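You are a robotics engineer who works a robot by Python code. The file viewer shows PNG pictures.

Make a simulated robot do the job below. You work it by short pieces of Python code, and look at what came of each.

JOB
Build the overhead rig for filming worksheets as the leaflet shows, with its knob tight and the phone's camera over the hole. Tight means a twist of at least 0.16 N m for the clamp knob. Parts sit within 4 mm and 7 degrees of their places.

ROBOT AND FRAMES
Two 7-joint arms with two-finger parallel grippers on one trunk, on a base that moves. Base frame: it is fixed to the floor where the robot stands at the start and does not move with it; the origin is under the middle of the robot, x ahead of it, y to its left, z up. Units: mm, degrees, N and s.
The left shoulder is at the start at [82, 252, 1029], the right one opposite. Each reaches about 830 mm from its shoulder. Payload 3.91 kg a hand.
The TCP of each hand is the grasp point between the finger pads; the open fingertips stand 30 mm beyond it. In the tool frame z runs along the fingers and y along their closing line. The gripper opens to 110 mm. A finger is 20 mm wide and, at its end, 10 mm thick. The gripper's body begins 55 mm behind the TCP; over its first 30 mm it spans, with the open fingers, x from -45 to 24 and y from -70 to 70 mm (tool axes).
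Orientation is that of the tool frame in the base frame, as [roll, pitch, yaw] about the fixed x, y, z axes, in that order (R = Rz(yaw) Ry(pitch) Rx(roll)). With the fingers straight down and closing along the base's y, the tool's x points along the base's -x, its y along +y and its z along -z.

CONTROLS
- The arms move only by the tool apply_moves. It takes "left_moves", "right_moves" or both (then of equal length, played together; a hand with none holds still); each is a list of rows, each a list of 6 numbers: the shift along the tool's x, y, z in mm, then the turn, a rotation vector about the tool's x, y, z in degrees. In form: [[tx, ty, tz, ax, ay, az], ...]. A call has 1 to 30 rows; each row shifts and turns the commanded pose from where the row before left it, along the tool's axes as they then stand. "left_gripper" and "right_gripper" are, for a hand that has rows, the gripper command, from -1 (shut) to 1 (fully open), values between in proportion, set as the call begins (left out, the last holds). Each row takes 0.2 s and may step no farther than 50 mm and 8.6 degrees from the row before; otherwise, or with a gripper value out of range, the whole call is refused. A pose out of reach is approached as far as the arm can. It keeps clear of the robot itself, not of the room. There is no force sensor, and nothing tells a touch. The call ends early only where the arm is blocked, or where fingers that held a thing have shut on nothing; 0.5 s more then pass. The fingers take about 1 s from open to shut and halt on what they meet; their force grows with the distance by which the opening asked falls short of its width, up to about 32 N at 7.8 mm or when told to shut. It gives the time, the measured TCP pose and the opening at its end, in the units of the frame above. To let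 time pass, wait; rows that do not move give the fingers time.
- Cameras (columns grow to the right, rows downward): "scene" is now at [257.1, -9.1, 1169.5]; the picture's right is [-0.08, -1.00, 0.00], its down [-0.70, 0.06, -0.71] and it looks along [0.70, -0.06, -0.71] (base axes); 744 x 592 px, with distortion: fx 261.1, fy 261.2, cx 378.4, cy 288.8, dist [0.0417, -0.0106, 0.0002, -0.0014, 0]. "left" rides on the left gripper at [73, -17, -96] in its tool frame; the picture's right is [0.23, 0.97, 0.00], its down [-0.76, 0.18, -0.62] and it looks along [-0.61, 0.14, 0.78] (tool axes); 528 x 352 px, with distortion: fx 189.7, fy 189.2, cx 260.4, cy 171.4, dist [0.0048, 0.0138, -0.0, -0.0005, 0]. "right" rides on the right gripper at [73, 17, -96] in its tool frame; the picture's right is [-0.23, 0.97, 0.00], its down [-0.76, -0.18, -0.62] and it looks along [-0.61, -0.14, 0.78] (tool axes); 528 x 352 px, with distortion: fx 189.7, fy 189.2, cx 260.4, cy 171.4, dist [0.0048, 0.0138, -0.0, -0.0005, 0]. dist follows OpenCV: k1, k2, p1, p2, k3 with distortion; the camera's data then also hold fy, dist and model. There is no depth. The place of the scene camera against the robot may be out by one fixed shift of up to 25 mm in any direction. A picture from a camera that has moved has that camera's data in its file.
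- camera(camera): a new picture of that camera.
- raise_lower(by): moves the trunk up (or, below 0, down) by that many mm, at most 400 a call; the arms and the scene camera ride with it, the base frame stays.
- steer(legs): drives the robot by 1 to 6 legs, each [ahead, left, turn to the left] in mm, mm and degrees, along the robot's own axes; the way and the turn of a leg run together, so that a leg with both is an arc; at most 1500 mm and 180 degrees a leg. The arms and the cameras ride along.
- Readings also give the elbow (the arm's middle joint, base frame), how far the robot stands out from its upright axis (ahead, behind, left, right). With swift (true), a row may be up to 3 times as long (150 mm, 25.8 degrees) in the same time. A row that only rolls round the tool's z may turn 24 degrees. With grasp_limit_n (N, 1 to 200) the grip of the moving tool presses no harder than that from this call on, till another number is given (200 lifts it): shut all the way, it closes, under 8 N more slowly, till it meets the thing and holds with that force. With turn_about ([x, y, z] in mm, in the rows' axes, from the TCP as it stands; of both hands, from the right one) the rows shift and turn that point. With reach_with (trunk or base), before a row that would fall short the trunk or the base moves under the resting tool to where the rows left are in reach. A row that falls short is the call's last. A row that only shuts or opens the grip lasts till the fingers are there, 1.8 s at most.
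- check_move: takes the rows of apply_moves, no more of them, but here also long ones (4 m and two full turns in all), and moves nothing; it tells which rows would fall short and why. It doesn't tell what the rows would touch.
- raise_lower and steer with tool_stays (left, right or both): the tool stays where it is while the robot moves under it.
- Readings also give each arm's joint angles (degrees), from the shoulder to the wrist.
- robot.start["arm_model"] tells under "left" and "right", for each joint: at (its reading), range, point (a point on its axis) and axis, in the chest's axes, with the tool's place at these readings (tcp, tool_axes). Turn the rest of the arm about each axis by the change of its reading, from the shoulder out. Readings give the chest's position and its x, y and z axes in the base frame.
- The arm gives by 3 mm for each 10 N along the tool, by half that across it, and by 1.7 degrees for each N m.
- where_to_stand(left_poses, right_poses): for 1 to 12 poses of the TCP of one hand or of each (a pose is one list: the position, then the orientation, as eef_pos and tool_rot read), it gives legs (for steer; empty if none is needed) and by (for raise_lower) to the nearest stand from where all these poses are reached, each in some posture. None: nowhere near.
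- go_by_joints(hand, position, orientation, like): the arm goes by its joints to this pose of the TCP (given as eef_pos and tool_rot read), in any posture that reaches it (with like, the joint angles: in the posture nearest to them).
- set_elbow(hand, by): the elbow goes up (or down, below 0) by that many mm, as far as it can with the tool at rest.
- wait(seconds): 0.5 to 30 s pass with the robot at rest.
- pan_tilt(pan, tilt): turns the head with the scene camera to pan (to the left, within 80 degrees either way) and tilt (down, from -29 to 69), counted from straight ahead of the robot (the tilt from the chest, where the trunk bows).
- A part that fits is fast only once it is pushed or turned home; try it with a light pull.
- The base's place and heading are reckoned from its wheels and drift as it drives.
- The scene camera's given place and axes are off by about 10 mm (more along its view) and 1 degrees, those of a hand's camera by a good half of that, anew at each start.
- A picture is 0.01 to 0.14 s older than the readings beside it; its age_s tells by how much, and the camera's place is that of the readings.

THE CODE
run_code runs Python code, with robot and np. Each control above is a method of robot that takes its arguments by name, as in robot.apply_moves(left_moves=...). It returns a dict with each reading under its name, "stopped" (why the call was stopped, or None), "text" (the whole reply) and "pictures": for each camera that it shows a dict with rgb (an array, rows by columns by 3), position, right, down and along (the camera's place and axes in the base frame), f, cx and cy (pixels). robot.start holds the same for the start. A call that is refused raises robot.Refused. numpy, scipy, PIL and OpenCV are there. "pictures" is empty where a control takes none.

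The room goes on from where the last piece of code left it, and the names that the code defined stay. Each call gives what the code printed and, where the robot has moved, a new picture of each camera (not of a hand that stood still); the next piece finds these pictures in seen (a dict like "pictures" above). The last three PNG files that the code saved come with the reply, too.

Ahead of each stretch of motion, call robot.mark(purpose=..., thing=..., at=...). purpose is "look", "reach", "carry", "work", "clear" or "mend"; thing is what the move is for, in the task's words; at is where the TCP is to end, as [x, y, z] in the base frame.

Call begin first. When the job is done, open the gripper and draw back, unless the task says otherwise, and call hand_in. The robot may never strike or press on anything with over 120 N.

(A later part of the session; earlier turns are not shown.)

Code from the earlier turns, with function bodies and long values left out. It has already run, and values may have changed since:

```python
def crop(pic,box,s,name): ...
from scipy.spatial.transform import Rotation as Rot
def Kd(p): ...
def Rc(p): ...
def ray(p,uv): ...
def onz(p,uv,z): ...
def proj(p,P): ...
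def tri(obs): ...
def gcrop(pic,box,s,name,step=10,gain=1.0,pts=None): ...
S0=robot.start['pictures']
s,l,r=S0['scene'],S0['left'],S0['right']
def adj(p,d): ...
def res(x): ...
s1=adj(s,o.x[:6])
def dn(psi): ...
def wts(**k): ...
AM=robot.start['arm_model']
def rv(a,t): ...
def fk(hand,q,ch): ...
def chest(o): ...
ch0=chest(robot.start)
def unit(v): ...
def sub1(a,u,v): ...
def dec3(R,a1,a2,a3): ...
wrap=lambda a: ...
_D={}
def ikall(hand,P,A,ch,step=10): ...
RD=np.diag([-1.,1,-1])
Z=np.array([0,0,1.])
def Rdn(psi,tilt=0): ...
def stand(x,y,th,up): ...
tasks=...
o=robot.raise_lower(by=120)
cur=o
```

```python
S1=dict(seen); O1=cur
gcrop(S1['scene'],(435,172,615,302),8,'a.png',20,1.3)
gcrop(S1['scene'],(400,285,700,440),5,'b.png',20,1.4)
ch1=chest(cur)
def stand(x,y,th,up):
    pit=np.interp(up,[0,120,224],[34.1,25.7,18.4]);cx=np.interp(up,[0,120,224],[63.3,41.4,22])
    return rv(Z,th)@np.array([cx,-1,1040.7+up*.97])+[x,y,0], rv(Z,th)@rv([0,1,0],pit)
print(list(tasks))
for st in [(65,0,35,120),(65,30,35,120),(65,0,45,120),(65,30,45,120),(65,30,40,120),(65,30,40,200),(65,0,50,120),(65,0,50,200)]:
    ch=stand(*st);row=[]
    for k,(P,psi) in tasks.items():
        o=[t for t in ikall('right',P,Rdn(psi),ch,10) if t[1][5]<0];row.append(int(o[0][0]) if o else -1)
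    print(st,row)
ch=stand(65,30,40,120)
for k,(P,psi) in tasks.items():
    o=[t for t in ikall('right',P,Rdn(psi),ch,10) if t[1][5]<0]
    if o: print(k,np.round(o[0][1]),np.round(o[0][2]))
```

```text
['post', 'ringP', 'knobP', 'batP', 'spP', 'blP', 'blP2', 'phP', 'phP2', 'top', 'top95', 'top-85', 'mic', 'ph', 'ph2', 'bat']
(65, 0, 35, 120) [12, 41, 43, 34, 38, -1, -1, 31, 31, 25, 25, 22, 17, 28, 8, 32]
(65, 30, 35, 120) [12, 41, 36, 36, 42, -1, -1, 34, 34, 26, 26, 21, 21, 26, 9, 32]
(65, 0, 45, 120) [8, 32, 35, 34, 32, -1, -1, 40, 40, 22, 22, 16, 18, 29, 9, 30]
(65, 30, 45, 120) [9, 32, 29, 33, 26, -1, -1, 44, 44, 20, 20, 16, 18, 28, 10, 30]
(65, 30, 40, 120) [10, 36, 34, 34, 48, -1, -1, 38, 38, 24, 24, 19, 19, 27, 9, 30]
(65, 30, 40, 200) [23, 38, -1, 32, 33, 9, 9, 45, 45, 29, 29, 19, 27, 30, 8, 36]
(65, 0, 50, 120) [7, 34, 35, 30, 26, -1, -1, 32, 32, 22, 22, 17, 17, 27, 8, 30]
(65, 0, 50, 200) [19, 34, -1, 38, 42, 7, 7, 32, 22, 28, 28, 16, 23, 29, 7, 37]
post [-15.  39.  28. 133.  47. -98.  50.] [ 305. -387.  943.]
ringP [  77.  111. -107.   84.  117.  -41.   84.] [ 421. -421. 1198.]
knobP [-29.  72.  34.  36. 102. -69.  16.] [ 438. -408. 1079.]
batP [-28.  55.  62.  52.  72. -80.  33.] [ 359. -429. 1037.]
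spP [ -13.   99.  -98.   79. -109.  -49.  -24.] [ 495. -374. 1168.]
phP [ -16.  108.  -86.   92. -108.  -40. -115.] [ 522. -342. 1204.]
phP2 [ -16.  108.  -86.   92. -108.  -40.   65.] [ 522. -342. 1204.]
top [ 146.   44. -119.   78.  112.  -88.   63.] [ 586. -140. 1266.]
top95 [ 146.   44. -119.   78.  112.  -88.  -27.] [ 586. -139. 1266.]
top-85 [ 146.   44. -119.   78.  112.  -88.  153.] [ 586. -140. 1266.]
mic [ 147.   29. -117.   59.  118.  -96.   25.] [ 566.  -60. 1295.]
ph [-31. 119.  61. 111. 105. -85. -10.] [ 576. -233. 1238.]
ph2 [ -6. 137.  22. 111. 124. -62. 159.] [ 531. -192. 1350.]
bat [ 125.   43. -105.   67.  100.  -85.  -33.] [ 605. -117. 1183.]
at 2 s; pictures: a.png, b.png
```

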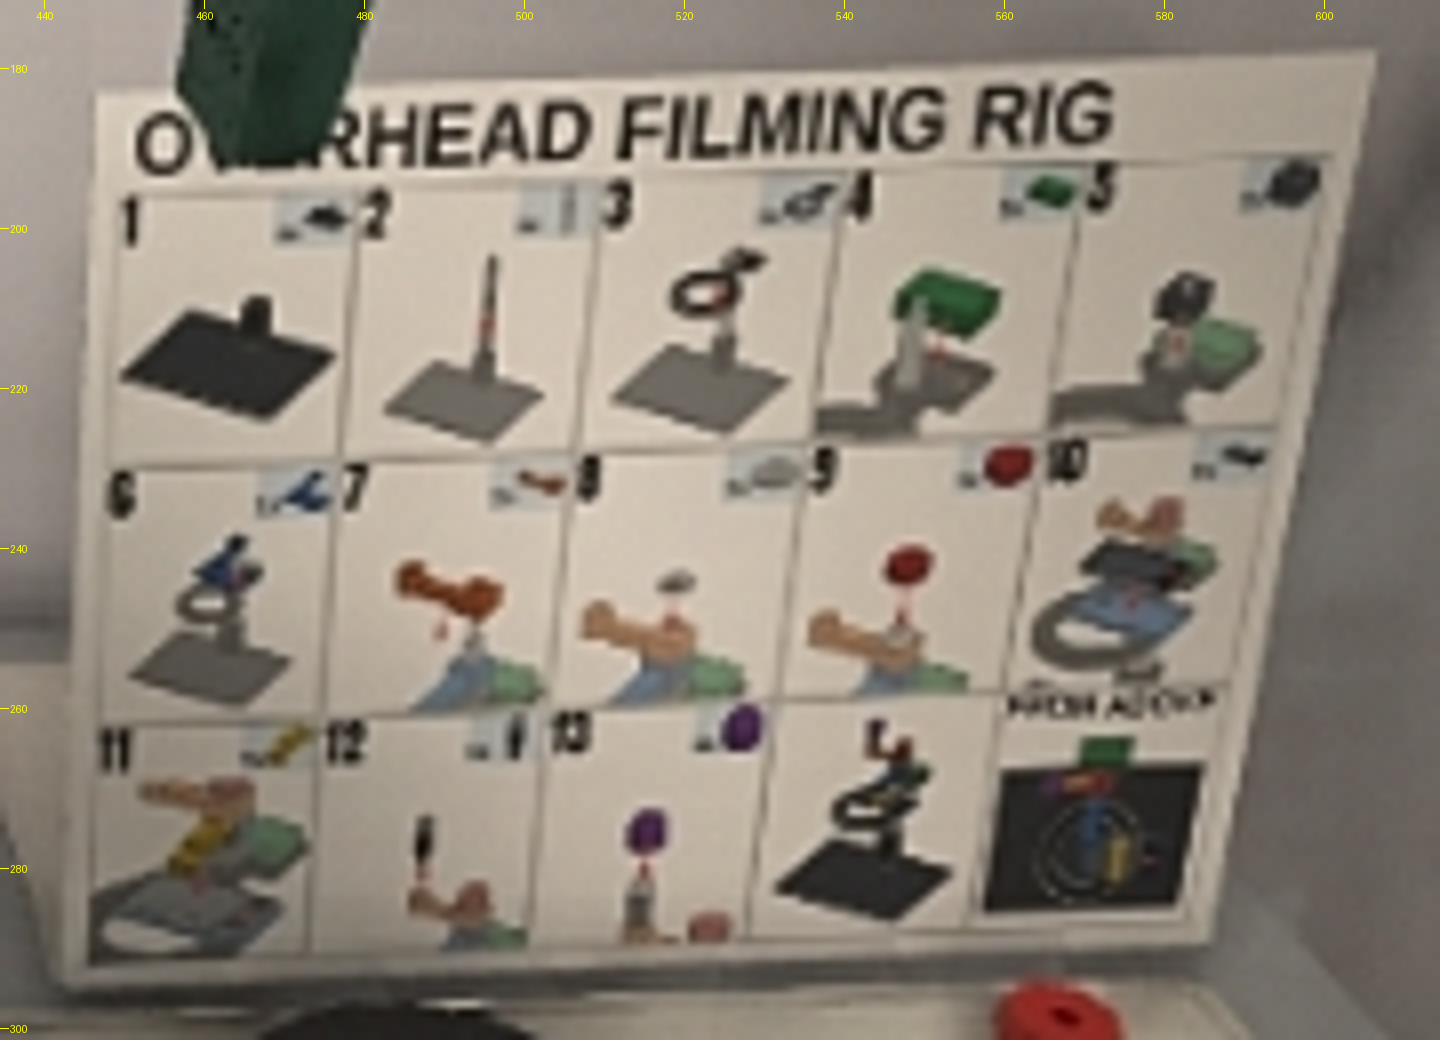

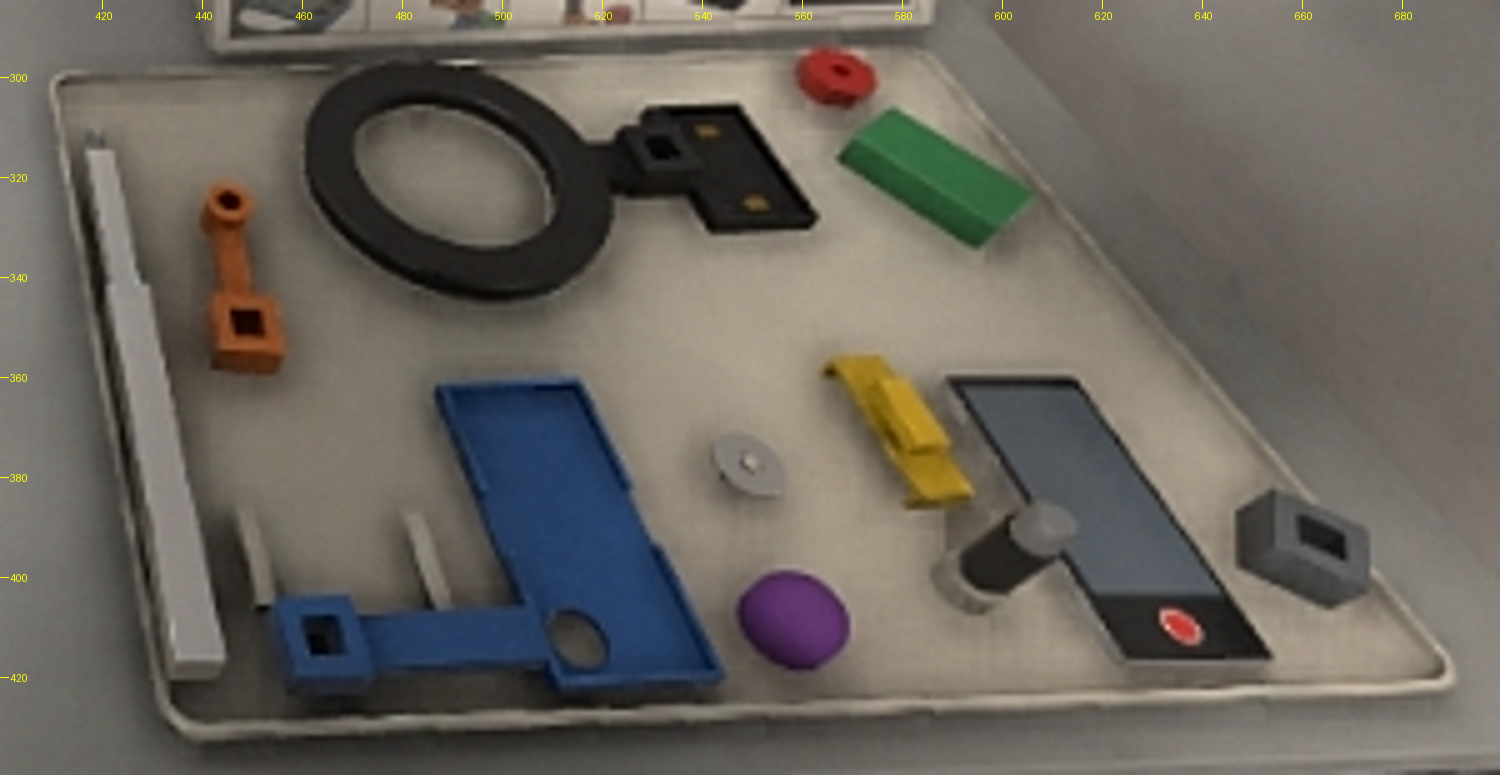

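```python
robot.mark(purpose='reach',thing='working stand between tray and rig base',at=[535,-120,1109])
o=robot.steer(legs=[[70,9,35]]);print(o['text'])
robot.mark(purpose='look',thing='tray and rig base',at=[535,-120,1109])
o=robot.pan_tilt(pan=-65,tilt=25);print(o['text']);cur=o
```

```text
time: 4.3
left_eef_pos: [436.2, 248.1, 1240.7]
left_tool_rot: [-180.0, 0.0, -143.8]
left_finger_gap: 110.4
left_joint angles: [139.1, -0.3, -69.2, 72.9, -71.6, 115.3, -98.4]
left_elbow: [221.1, 422.0, 1293.1]
right_eef_pos: [537.4, -110.6, 1110.0]
right_tool_rot: [180.0, 0.2, -143.7]
right_finger_gap: 110.0
right_joint angles: [33.2, 94.3, 23.1, 132.2, 114.7, -109.0, 46.9]
right_elbow: [474.4, -391.9, 1193.1]
trunk travel left (down, up): [-411.0, 104.0]
robot x, y, heading: [63.0, 29.5, 36.0]
stands out: [477.0, 287.0, 315.0, 654.0]
chest position: [98.0, 54.6, 1157.2]
chest axes: [[0.7268, 0.5327, -0.4336], [-0.5911, 0.8066, 0.0], [0.3497, 0.2563, 0.9011]]
head pan, tilt: [-4.8, 45.0]
time: 6.0
left_eef_pos: [436.6, 248.6, 1240.6]
left_tool_rot: [179.9, 0.0, -143.7]
left_finger_gap: 110.4
left_joint angles: [139.1, -0.3, -69.2, 72.9, -71.6, 115.3, -98.4]
left_elbow: [221.1, 422.0, 1293.1]
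right_eef_pos: [537.9, -110.1, 1110.0]
right_tool_rot: [180.0, 0.2, -143.7]
right_finger_gap: 110.0
right_joint angles: [33.2, 94.3, 23.1, 132.2, 114.7, -109.0, 46.9]
right_elbow: [474.4, -391.9, 1193.1]
trunk travel left (down, up): [-411.0, 104.0]
robot x, y, heading: [63.1, 29.6, 36.1]
stands out: [478.0, 287.0, 315.0, 654.0]
chest position: [98.4, 54.9, 1157.2]
chest axes: [[0.7265, 0.5329, -0.4339], [-0.5915, 0.8063, 0.0], [0.3498, 0.2566, 0.901]]
head pan, tilt: [-64.9, 25.0]
at 6 s; pictures: scene, right, left
```

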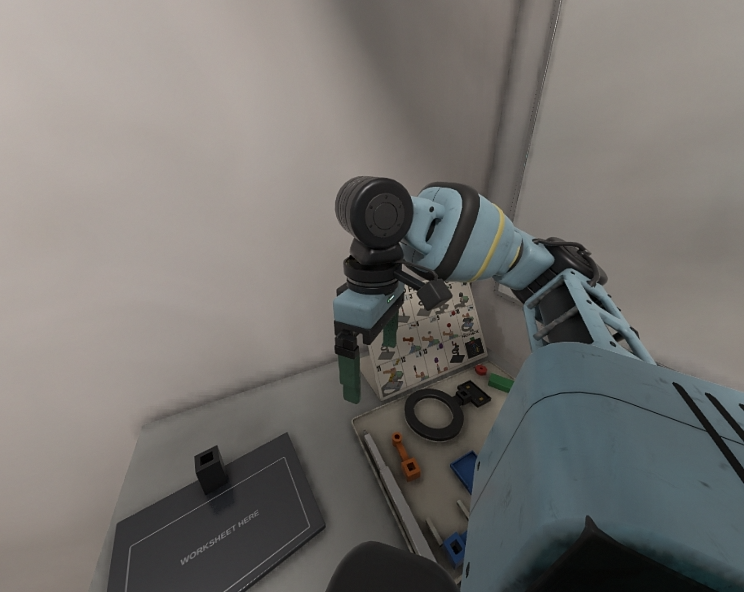

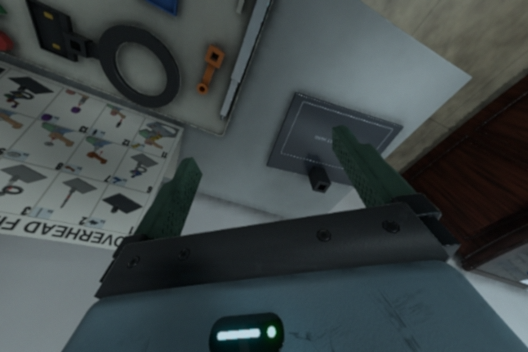

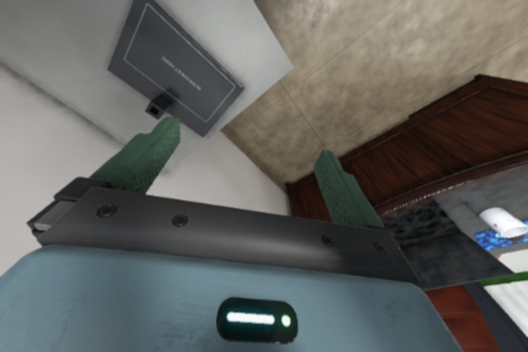

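```python
S2=dict(seen);O2=cur
def pose(o,h): return np.array(o[h+'_eef_pos'],float),Rot.from_euler('xyz',o[h+'_tool_rot'],degrees=True).as_matrix()
for h in('left','right'):
    for S,O in((S0,robot.start),(S1,O1),(S2,O2)):
        P,A=pose(O,h);p=S[h]
        print(h,A.T@(p['position']-P),Rot.from_matrix(A.T@Rc(p)).as_euler('xyz',degrees=True))
o=robot.camera(camera='right');print(o.keys());print(o['text']);p=o['pictures']['right'];print(p['position'],p['along']*100,S2['right']['position'],S2['right']['along']*100, np.abs(p['rgb'].astype(int)-S2['right']['rgb']).mean())
print(repr(cur['right_eef_pos']),repr(cur['right_tool_rot']))
print({k:v for k,v in S2['scene'].items() if k!='rgb'})
gcrop(S2['right'],(0,0,528,260),3,'a.png',20,1.4)
gcrop(S2['left'],(80,0,320,160),6,'b.png',10,1.4)
gcrop(S2['scene'],(90,340,520,592),3.6,'c.png',20,1.5)
```

```text
left [ 71.76 -15.61 -94.15] [-38.5   -0.13  76.94]
left [ 72.27 -15.53 -94.7 ] [-38.5   -0.07  76.82]
left [ 71.57 -17.37 -93.93] [-38.44  -0.05  76.92]
right [ 71.83  15.73 -97.75] [-38.54   0.05 103.13]
right [ 70.   17.1 -96.5] [-38.62   0.07 103.03]
right [ 72.1   15.74 -96.55] [-38.43   0.01 103.13]
dict_keys(['stopped', 'text', 'taken', 'pictures'])
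taken
[ 470.2 -140.3 1206.3] [ 57.36  24.63 -78.13] [ 470.2 -140.3 1206.3] [ 57.36  24.63 -78.13] 11.59825886707989
[537.9, -110.1, 1110.0] [180.0, 0.2, -143.7]
{'position': array([ 264.5,   32.6, 1338.6]), 'right': array([-0.48, -0.88,  0.  ]), 'down': array([-0.37,  0.2 , -0.91]), 'along': array([ 0.8 , -0.43, -0.42]), 'f': 261.1, 'cx': 378.4, 'cy': 288.8, 'fy': 261.2, 'dist': array([ 0.04, -0.01,  0.  , -0.  ,  0.  ]), 'model': 'radial', 'age_s': 0.035}
at 6 s; pictures: a.png, b.png, c.png
```

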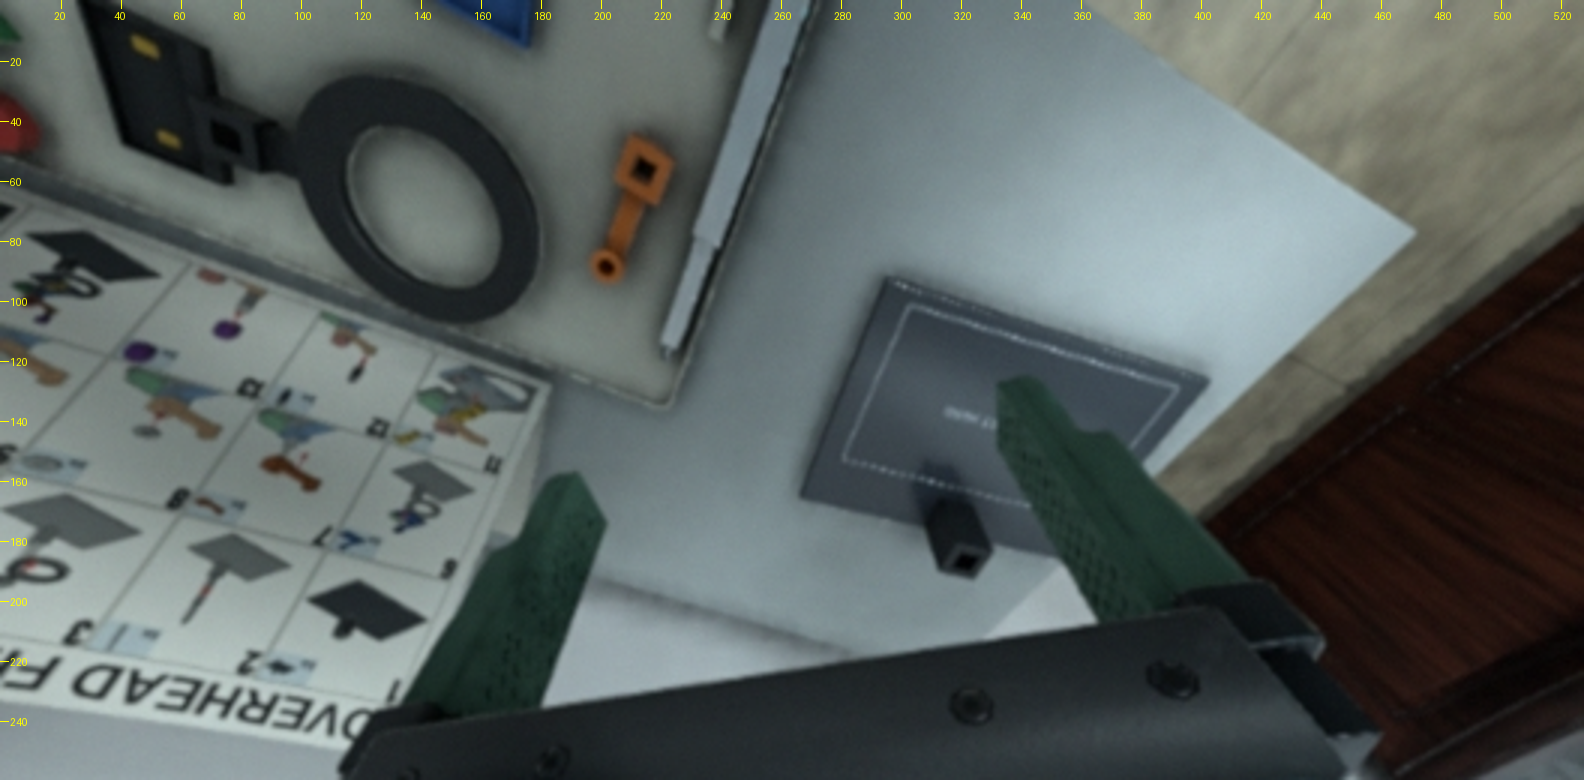

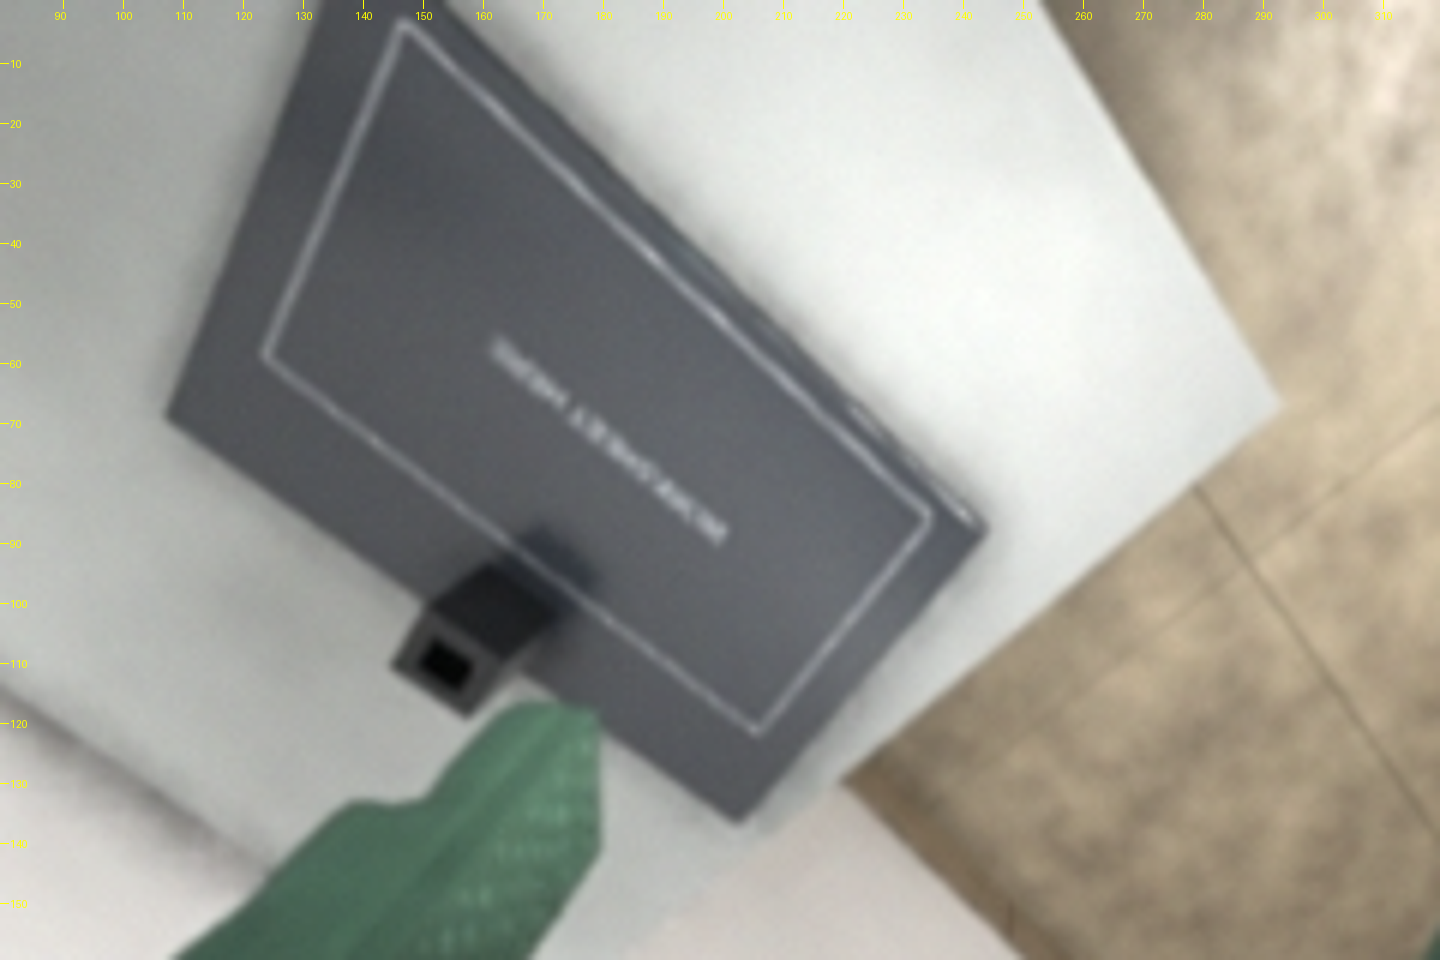

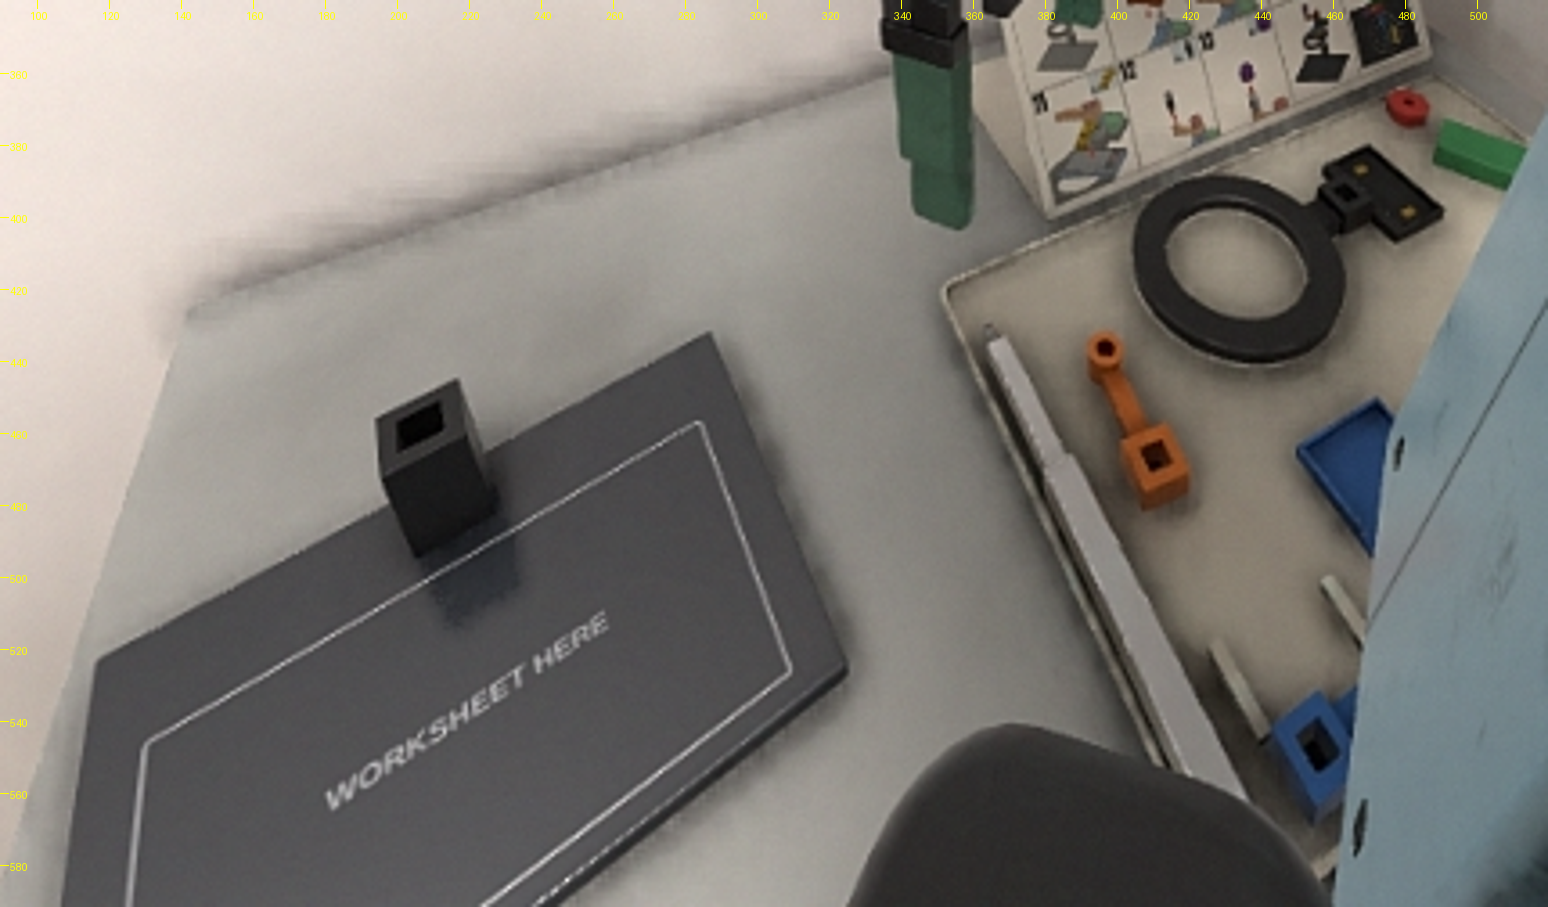

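```python
print(onz(S2['left'],[(152,105.7),(158.5,110),(155.5,114.5),(149,110.3)],828))
print(onz(S2['scene'],[(199,456.3),(211.7,450.3),(213,458),(200.3,464.5)],828))
print(onz(S2['scene'],[(193.7,456),(216.7,444.7),(219.5,459),(195.5,471.5)],828))
print(onz(adj(r,np.array([-0.28,-0.77,-1.78,-0.08,0.13,0.26])),[(416,112.5),(404,114.3)],770),onz(adj(r,np.array([-0.28,-0.77,-1.78,-0.08,0.13,0.26])),[(398,109.5),(410,108)],753))
gcrop(S0['right'],(350,85,440,175),12,'a.png',5,1.5)
gcrop(S2['right'],(190,40,280,145),10,'b.png',5,1.5)
gcrop(S2['scene'],(180,435,240,500),16,'c.png',5,2)
```

```text
[[723.9  140.16 828.  ]
 [721.37 157.5  828.  ]
 [738.96 158.98 828.  ]
 [741.51 141.51 828.  ]]
[[721.24 175.72 828.  ]
 [722.74 155.11 828.  ]
 [704.24 152.5  828.  ]
 [702.09 172.59 828.  ]]
[[726.94 184.52 828.  ]
 [730.97 146.85 828.  ]
 [695.96 141.79 828.  ]
 [691.88 179.32 828.  ]]
[[ 409.32 -144.88  770.  ]
 [ 407.89 -163.68  770.  ]] [[ 405.54 -164.68  753.  ]
 [ 407.68 -144.91  753.  ]]
at 6 s; pictures: a.png, b.png, c.png
```

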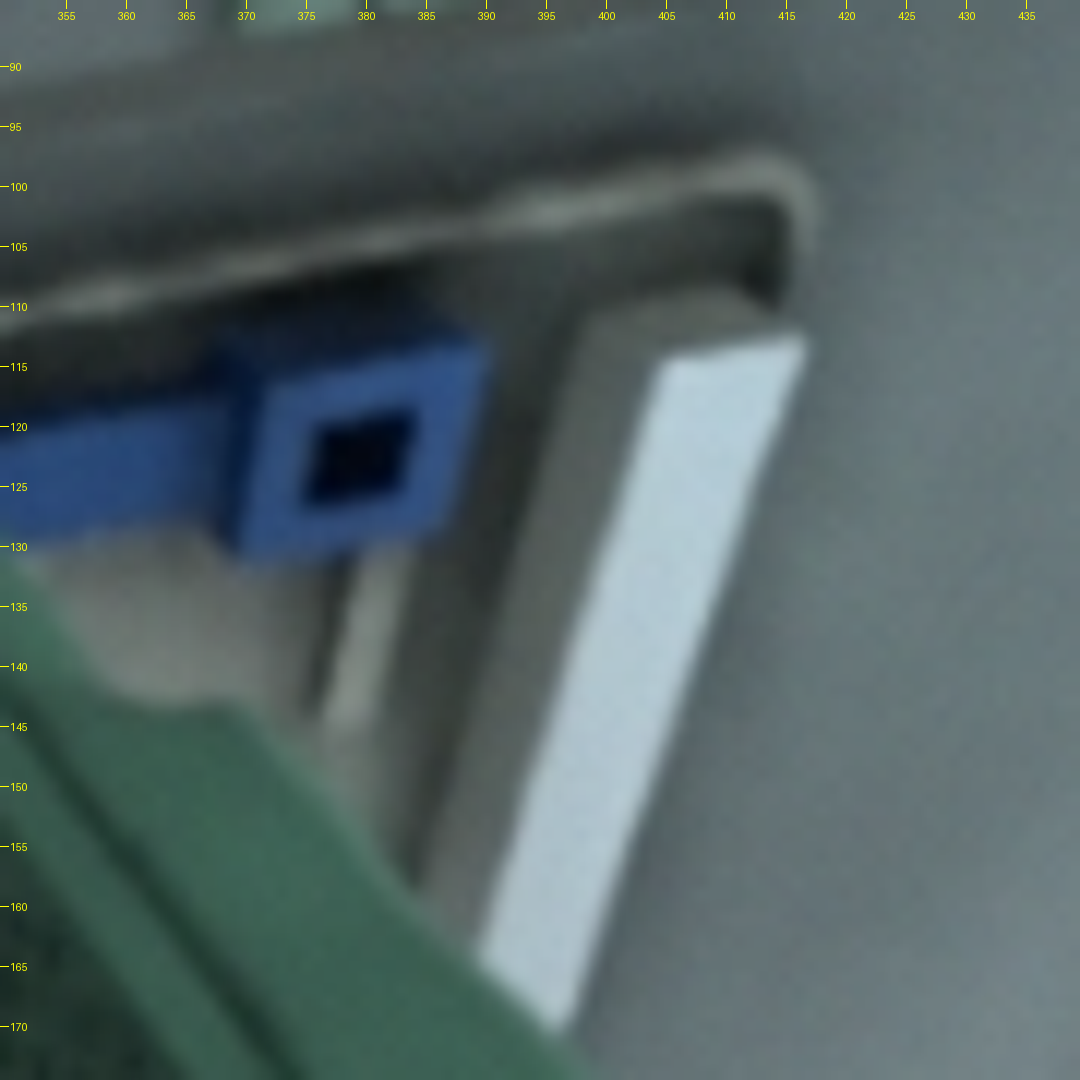

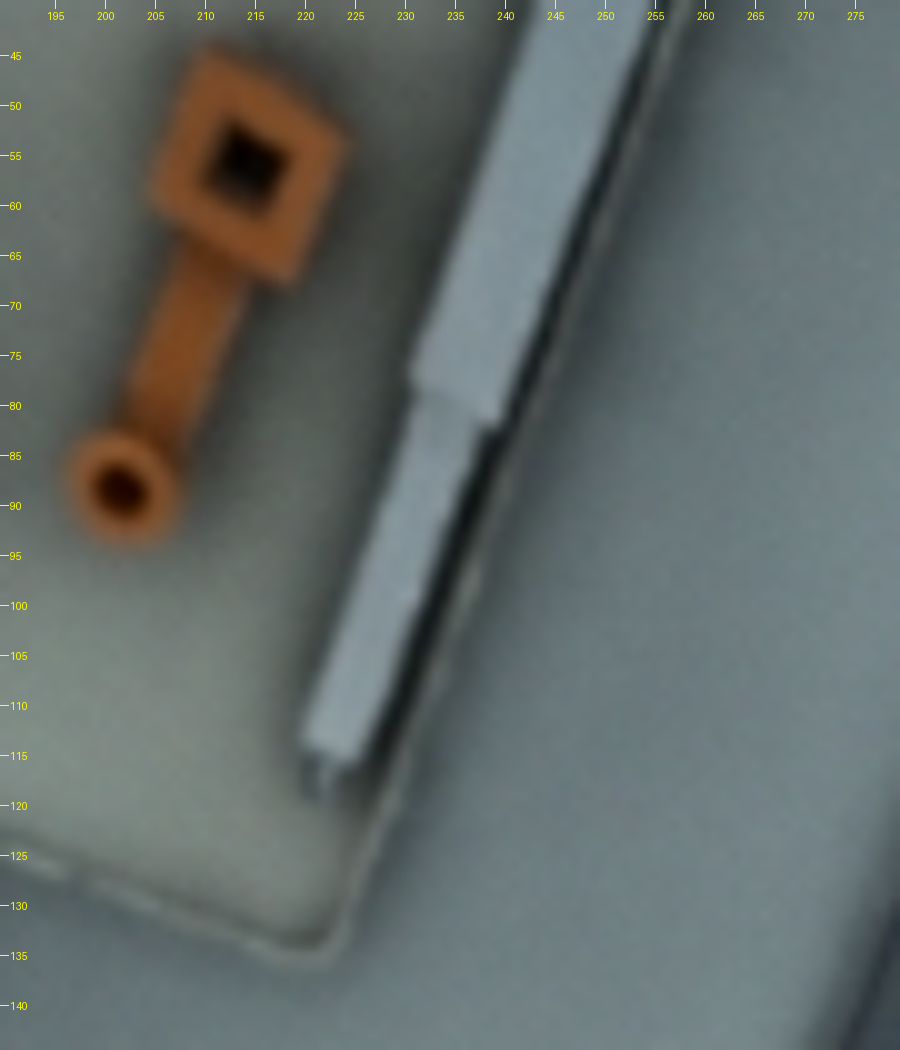

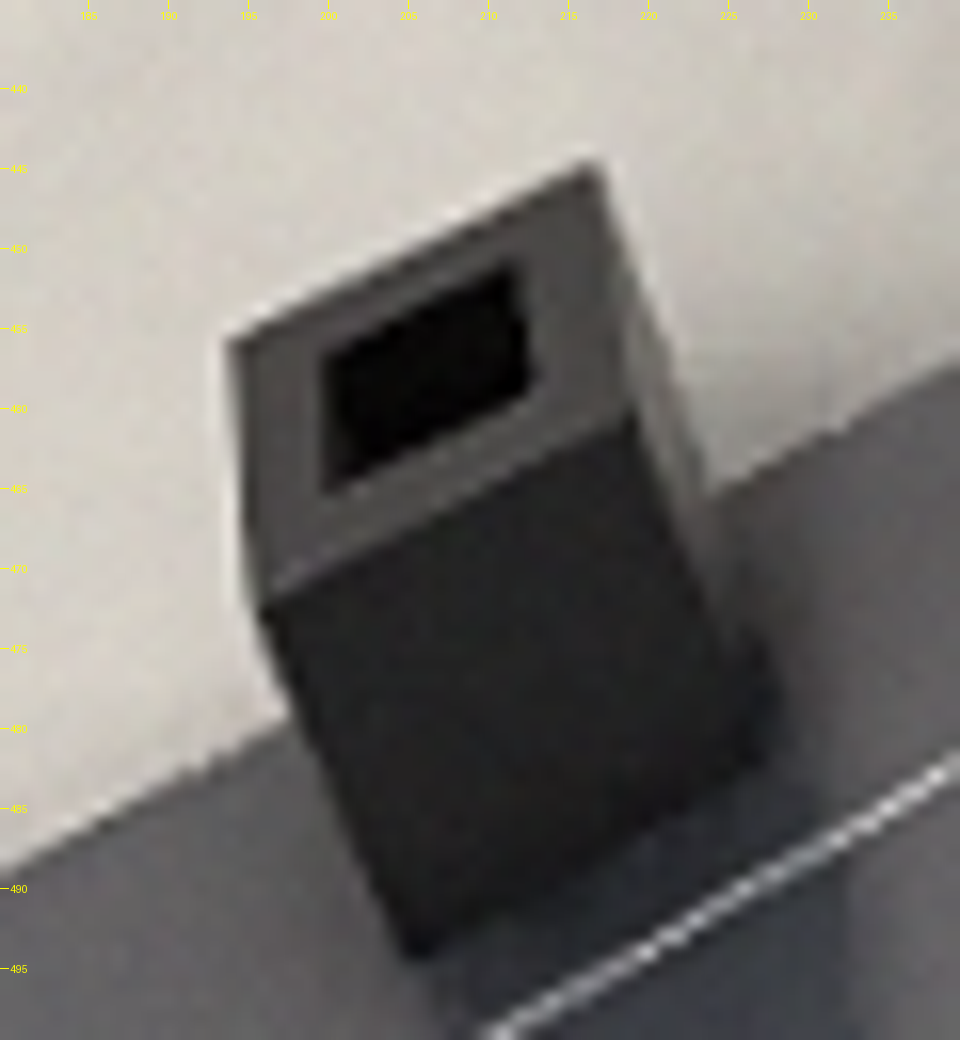

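```python
from scipy.spatial.transform import Slerp
from scipy.ndimage import gaussian_filter1d, map_coordinates
CMD={'left':(np.array([436.4,248.3,1240.6]),Rdn(36.25)),'right':(np.array([537.6,-110.4,1109.8]),Rdn(36.25))}
V=[]
def logv(S,O,st,tag):
    for k,p in S.items(): V.append(dict(cam=k,p=p,o=O,st=st,tag=tag,cmd=dict(CMD)))
logv(S0,robot.start,0,'s0');logv(S1,O1,0,'s1');logv(S2,O2,1,'s2')
def Rh(head,pitch=0,up=True):
    z=rv(Z,head)@rv([0,1,0],pitch)@[1,0,0];x=rv(Z,head)@rv([0,1,0],pitch)@[0,0,1 if up else -1]
    return np.stack([x,np.cross(z,x),z],1)
def rot(R): return Rot.from_matrix(R).as_rotvec(degrees=True)
def dense(st,wps,v,w,blend):
    W=[st]+[(np.array(p,float),R) for p,R in wps];T=[0]
    for a,b in zip(W,W[1:]): T.append(T[-1]+max(np.linalg.norm(b[0]-a[0])/v,np.linalg.norm(rot(a[1].T@b[1]))/w,1e-3))
    t=np.linspace(0,T[-1],max(int(T[-1]*20),20))
    P=np.stack([np.interp(t,T,[x[0][i] for x in W]) for i in range(3)],1)
    Q=Slerp(T,Rot.from_matrix([x[1] for x in W]))(t).as_quat()
    for i in range(1,len(Q)):
        if Q[i]@Q[i-1]<0:Q[i]*=-1
    X=np.c_[P,Q]
    if blend>0 and len(W)>2:
        n=len(X);E=np.r_[2*X[0]-X[:0:-1],X,2*X[-1]-X[-2::-1]]
        X=gaussian_filter1d(E,blend*20,axis=0)[n-1:2*n-1];X[0]=np.r_[P[0],Q[0]];X[-1]=np.r_[P[-1],Q[-1]]
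    return X,T[-1]
def sample(X,n):
    wgt=np.ones(n)
    if n>=5: wgt[0]=wgt[-1]=.4; wgt[1]=wgt[-2]=.8
    s=np.r_[0,np.cumsum(wgt)]/wgt.sum()*(len(X)-1)
    Y=np.stack([np.interp(s,np.arange(len(X)),X[:,i]) for i in range(7)],1)
    return [(y[:3],Rot.from_quat(y[3:]).as_matrix()) for y in Y]
def torows(ps): return [[float(x) for x in np.r_[a[1].T@(b[0]-a[0]),rot(a[1].T@b[1])]] for a,b in zip(ps,ps[1:])]
def plan(right=None,left=None,v=36,w=8.2,blend=.7):
    D={h:dense(CMD[h],wp,v,w,blend) for h,wp in(('right',right),('left',left)) if wp}
    T=max(d[1] for d in D.values());n=max(1,int(np.ceil(T)))
    if n>=4:n=int(np.ceil(T+1.6))
    return {h:sample(d[0],n) for h,d in D.items()},n
def chk(right=None,left=None,v=36,w=8.2,blend=.7):
    k={}
    for h,wp in(('right',right),('left',left)):
        if wp:
            X,T=dense(CMD[h],wp,v,w,blend);k[h+'_moves']=torows(sample(X,min(30,int(np.ceil(T))+1)))
    try: t=robot.check_move(**k)['text']
    except robot.Refused as e: t='REF '+str(e)
    print(len(list(k.values())[0]),t[:420])
LOG=[]
def go(right=None,left=None,v=36,w=8.2,blend=.7,rg=None,lg=None,quiet=False,**kw):
    global cur
    PS,n=plan(right,left,v,w,blend);nc=int(np.ceil(n/30));cuts=np.linspace(0,n,nc+1).round().astype(int)
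    for a,b in zip(cuts,cuts[1:]):
        k={h+'_moves':torows(ps[a:b+1]) for h,ps in PS.items()}
        if rg is not None:k['right_gripper']=float(np.clip(rg/55-1,-1,1))
        if lg is not None:k['left_gripper']=float(np.clip(lg/55-1,-1,1))
        cur=robot.apply_moves(**k,**kw)
        for h,ps in PS.items(): CMD[h]=ps[b]
        LOG.append((dict(CMD),{k:x for k,x in cur.items() if k!='pictures'}))
        if cur['stopped']: print('STOPPED',cur['stopped']);print(cur['text']);break
    if not quiet:
        for h in PS: rep(h)
    return not cur['stopped']
def rep(h='right'):
    P,A=pose(cur,h);print(h,'t',cur['time'],'cmd',CMD[h][0],'err',P-CMD[h][0],rot(A@CMD[h][1].T),'gap',cur[h+'_finger_gap'],'q',np.round(cur[h+'_joint angles']),'elb',np.round(cur[h+'_elbow']),'ch',cur['chest position'])
def snap(tag,cams=('right','left','scene'),st=1):
    S={c:robot.camera(camera=c)['pictures'][c] for c in cams};logv(S,{k:x for k,x in cur.items() if k!='pictures'},st,tag);return S
ch=chest(cur)
for n,P,R in [('x dn',[701,146,960],Rh(6.5,0,False)),('x up',[701,146,960],Rh(6.5,0,True)),('x dn low',[701,146,890],Rh(6.5,0,False)),('y dn',[734,119,960],Rh(96.5,0,False)),('y up',[734,119,960],Rh(96.5,0,True)),('y dn low',[734,119,890],Rh(96.5,0,False)),('pick',[540,-152,792],Rdn(-2)),('pick180',[540,-152,792],Rdn(178)),('pre',[540,-152,880],Rdn(-2)),('pre',[560,-152,960],Rdn(-2))]:
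    o=ikall('right',P,R,ch)
    for sg in(-1,1):
        oo=[t for t in o if t[1][5]*sg>0]
        if oo: print(n,int(oo[0][0]),np.round(oo[0][1]),np.round(oo[0][2]))
RL=Rh(-15,20,True);PL=np.array([555,320,920])+190*RL[:,2];print(PL)
for t in ikall('left',PL,RL,ch)[::5]: print(int(t[0]),np.round(t[1]),np.round(t[2]))
```

```text
x dn 32 [ 49.  29. -39. 112. -47. -78.  70.] [ 460. -169.  881.]
x dn 32 [  44.   22.  -31.  112.  129.   71. -116.] [ 427. -154.  858.]
x up 32 [  49.   29.  -39.  112.  -47.  -78. -110.] [ 460. -169.  881.]
x up 32 [ 44.  22. -31. 112. 129.  71.  64.] [ 427. -154.  858.]
x dn low 40 [ 46.  28. -42. 103. -54. -74.  81.] [ 444. -176.  871.]
x dn low 40 [  40.   22.  -34.  103.  122.   67. -103.] [ 411. -164.  850.]
y dn 47 [ 49.  34.   0.  79. 116. -68. -74.] [ 483. -206.  908.]
y dn 65 [ 81.  63. -74.  79.   4.  48.  66.] [ 551. -279. 1057.]
y up 47 [ 49.  34.   0.  79. 116. -68. 106.] [ 483. -206.  908.]
y up 65 [  70.   61.  -55.   79.   -9.   48. -105.] [ 539. -280. 1028.]
y dn low 42 [ 48.  28.   3.  69. 113. -73. -85.] [ 469. -183.  890.]
y dn low 62 [ 70.  56. -63.  69.  -2.  53.  64.] [ 540. -257. 1008.]
pick 13 [  -4.   48.   18.  130.   51. -100.   57.] [ 346. -390.  946.]
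pick 13 [  -4.   48.   18.  130. -129.  100. -123.] [ 346. -390.  946.]
pick180 13 [  -4.   48.   18.  130.   51. -100. -123.] [ 346. -390.  946.]
pick180 13 [  -4.   48.   18.  130. -129.  100.   57.] [ 346. -390.  946.]
pre 6 [139. -12. 127. 137. -83. -52. -82.] [ 485.   84. 1261.]
pre 6 [139. -12. 127. 137.  97.  52.  98.] [ 485.   84. 1261.]
pre 8 [ 157.  -12.  125.  136. -108.  -47.  -66.] [ 447.   51. 1354.]
pre 8 [157. -12. 125. 136.  72.  47. 114.] [ 447.   51. 1354.]
[727.46 273.79 855.02]
7 [ 92. -16. -91.  28. 136.  -5. 116.] [ 264.  341. 1021.]
6 [ 87. -16. -72.  28.  99. -10. 133.] [ 259.  335. 1006.]
5 [ 85. -17. -63.  28. -91.  12. -46.] [ 257.  330. 1000.]
4 [ 101.  -19. -127.   28. -104.   -9.   35.] [ 276.  338. 1050.]
2 [ 102.  -20. -136.   28.   87.   11. -147.] [ 279.  333. 1057.]
at 6 s; pictures: none, as the robot has not moved
```

```python
RL=Rh(-18,20,True);PL=np.array([550,345,925])+190*RL[:,2];print(PL,rot(RL@CMD['left'][1].T))
wr=[([600,-150,960],Rdn(10)),([560,-152,860],Rdn(-1.5))]
chk(right=wr)
chk(right=wr+[([540,-152,830],Rdn(-1.5)),([540,-152,790],Rdn(-1.5))])
chk(left=[(PL,RL)])
for sg in (1,-1):
    Rm=Rh(0,45,False)@rv(Z,90*sg);print(Rm[:,0])
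    chk(left=[([620,330,1030],Rm),(PL,RL)])
RL2=Rh(-30,45,False);PL2=np.array([575,345,1050])+190*RL2[:,2];print(PL2)
chk(left=[(PL2,RL2)])
```

```text
[719.8  289.83 860.02] [-83.11 -13.35 107.  ]
9 every row is in reach
11 every row is in reach
18 every row is in reach
[-0.  1. -0.]
30 left hand would fall short: row 12, 13, 14, 15, 16, 17, 18, 19, 20, 21, 22, 23, 24, 25, 26, 27, 28, 29, 30 (row 12: joint 7 at its end (1 is at the shoulder); short by 18.0 mm and 8.0 degrees; another posture of the arm reaches the last pose; with reach_with the robot looks for a place from which the rows are in reach)
[-0. -1. -0.]
20 every row is in reach
[691.35 277.82 915.65]
13 left hand would fall short: row 11, 12, 13 (row 11: joint 7 at its end (1 is at the shoulder); short by 18.0 mm and 4.0 degrees; another posture of the arm reaches the last pose; with reach_with the robot looks for a place from which the rows are in reach)
at 6 s; pictures: scene
```

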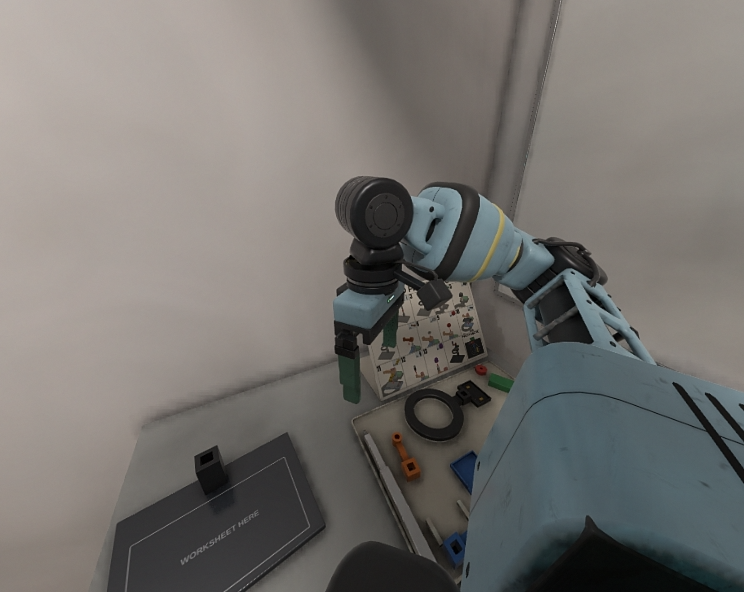

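```python
print(onz(S2['right'],[(235,79.5),(248,40),(263,0)],770))
def mid(a,b,f=.5): return (a[0]+(np.array(b[0])-a[0])*f, a[1]@Rot.from_rotvec(f*rot(a[1].T@b[1]),degrees=True).as_matrix())
robot.mark(purpose='reach',thing='post',at=[560,-152,860])
ok=go(right=[([590,-145,975],Rdn(15))],left=[mid(CMD['left'],(PL,RL))],rg=60,lg=50)
S3=snap('s3')
if ok: go(right=[([560,-152,860],Rdn(-1.0))],left=[(PL,RL)],rg=34,lg=0)
S4=snap('s4')
```

```text
[[ 582.04 -150.41  770.  ]
 [ 507.2  -149.35  770.  ]
 [ 445.88 -145.3   770.  ]]
right t 8.4 cmd [ 590. -145.  975.] err [-1.1  1.6  0. ] [-0.07 -0.12  0.2 ] gap 60.1 q [  -2.   76.   40.  130.   87. -106.   53.] elb [ 450. -405. 1084.] ch [98.7, 54.9, 1155.0]
left t 8.4 cmd [ 578.1   269.06 1050.31] err [ 1.1   1.24 -0.51] [-0.01  0.21  0.03] gap 50.4 q [114.   8. -78.  72. -77.  64. -63.] elb [ 223.  480. 1140.] ch [98.7, 54.9, 1155.0]
right t 10.7 cmd [ 560. -152.  860.] err [-1.4 -0.1  0.5] [-0.  -0.2  0.2] gap 34.3 q [-10.  65.  28. 133.  68. -96.  66.] elb [ 404. -415. 1031.] ch [98.7, 54.8, 1155.0]
left t 10.7 cmd [719.8  289.83 860.02] err [ 0.1  -1.13 -1.32] [0.16 0.16 0.08] gap 0.0 q [ 86. -12. -69.  33. -82.  14. -49.] elb [248. 358. 998.] ch [98.7, 54.8, 1155.0]
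at 11 s; pictures: scene, right, left
```

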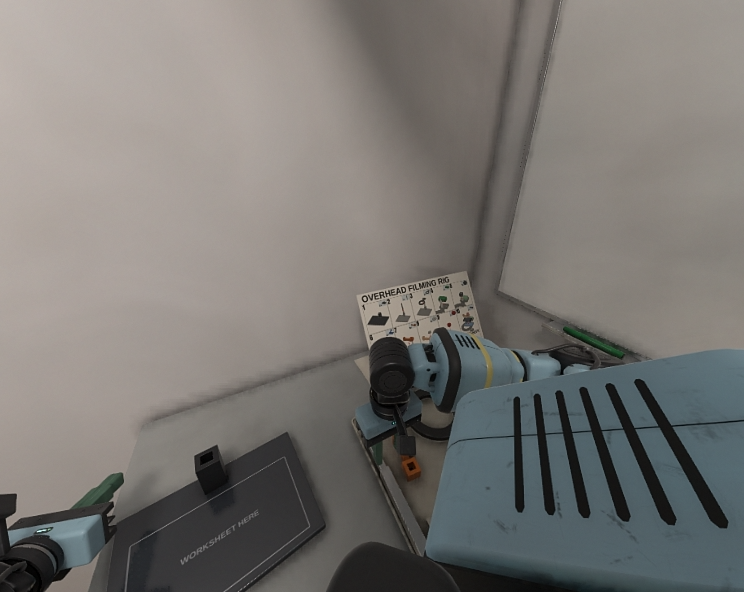

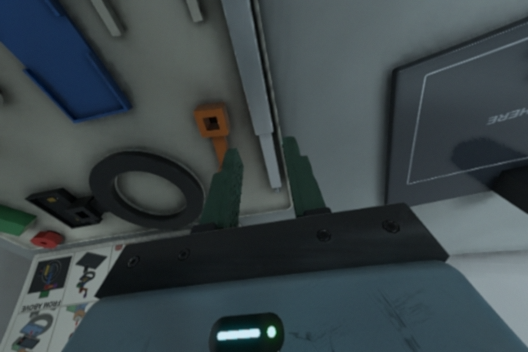

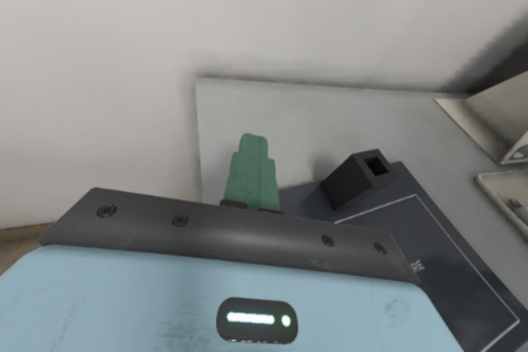

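```python
for v in V:
    h=v['cam']
    if h=='scene':continue
    P,A=pose(v['o'],h);p=v['p'];Pf,Af,_=fk(h,v['o'][h+'_joint angles'],chest(v['o']));Pc,Ac=v['cmd'][h]
    print(h,v['tag'],A.T@(p['position']-P),Af.T@(p['position']-Pf),Ac.T@(p['position']-Pc),Rot.from_matrix(Ac.T@Rc(p)).as_euler('xyz',degrees=True),Rot.from_matrix(Af.T@Rc(p)).as_euler('xyz',degrees=True))
gcrop(S3['right'],(0,0,528,352),3,'a.png',20,1.5)
gcrop(S4['right'],(0,0,528,352),3,'b.png',20,1.5)
gcrop(S3['left'],(0,0,528,352),3,'c.png',20,1.2)
```

```text
right s0 [ 71.83  15.73 -97.75] [ 71.97  16.2  -96.55] [408.01 -30.68  22.9 ] [-38.66  -0.03 139.38] [-38.53   0.03 103.18]
left s0 [ 71.76 -15.61 -94.15] [ 71.62 -16.09 -95.32] [ 245.82 -202.67   25.8 ] [-38.62  -0.05 113.09] [-38.53  -0.09  76.83]
right s1 [ 70.   17.1 -96.5] [ 71.    16.85 -96.54] [405.68 -31.39 -96.  ] [-38.62   0.07 139.28] [-38.63   0.08 103.09]
left s1 [ 72.27 -15.53 -94.7 ] [ 72.19 -15.23 -95.85] [ 244.76 -203.08  -93.5 ] [-38.42   0.05 113.07] [-38.52  -0.04  76.78]
right s2 [ 72.1   15.74 -96.55] [ 71.45  14.89 -95.79] [ 72.03  15.74 -96.5 ] [-38.62   0.06 103.08] [-38.54   0.07 103.2 ]
left s2 [ 71.57 -17.37 -93.93] [ 70.99 -17.04 -94.62] [ 71.22 -17.47 -93.9 ] [-38.47   0.05  76.87] [-38.54  -0.02  76.75]
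right s3 [ 71.23  16.23 -96.35] [ 70.83  16.7  -96.23] [ 72.1   17.97 -96.2 ] [-38.68  -0.07 102.93] [-38.6   -0.02 103.2 ]
left s3 [ 73.09 -19.28 -93.52] [ 72.28 -18.97 -94.84] [ 71.7  -20.72 -93.25] [-38.66   0.22  76.94] [-38.55   0.03  77.05]
right s4 [ 70.91  17.61 -96.95] [ 71.72  17.33 -96.59] [ 72.71  17.23 -97.2 ] [-38.77  -0.02 102.96] [-38.5   -0.11 103.16]
left s4 [ 72.02 -18.54 -95.2 ] [ 72.29 -18.05 -94.21] [ 71.29 -17.22 -94.12] [-38.81  -0.13  76.91] [-38.7    0.    76.82]
at 11 s; pictures: a.png, b.png, c.png
```

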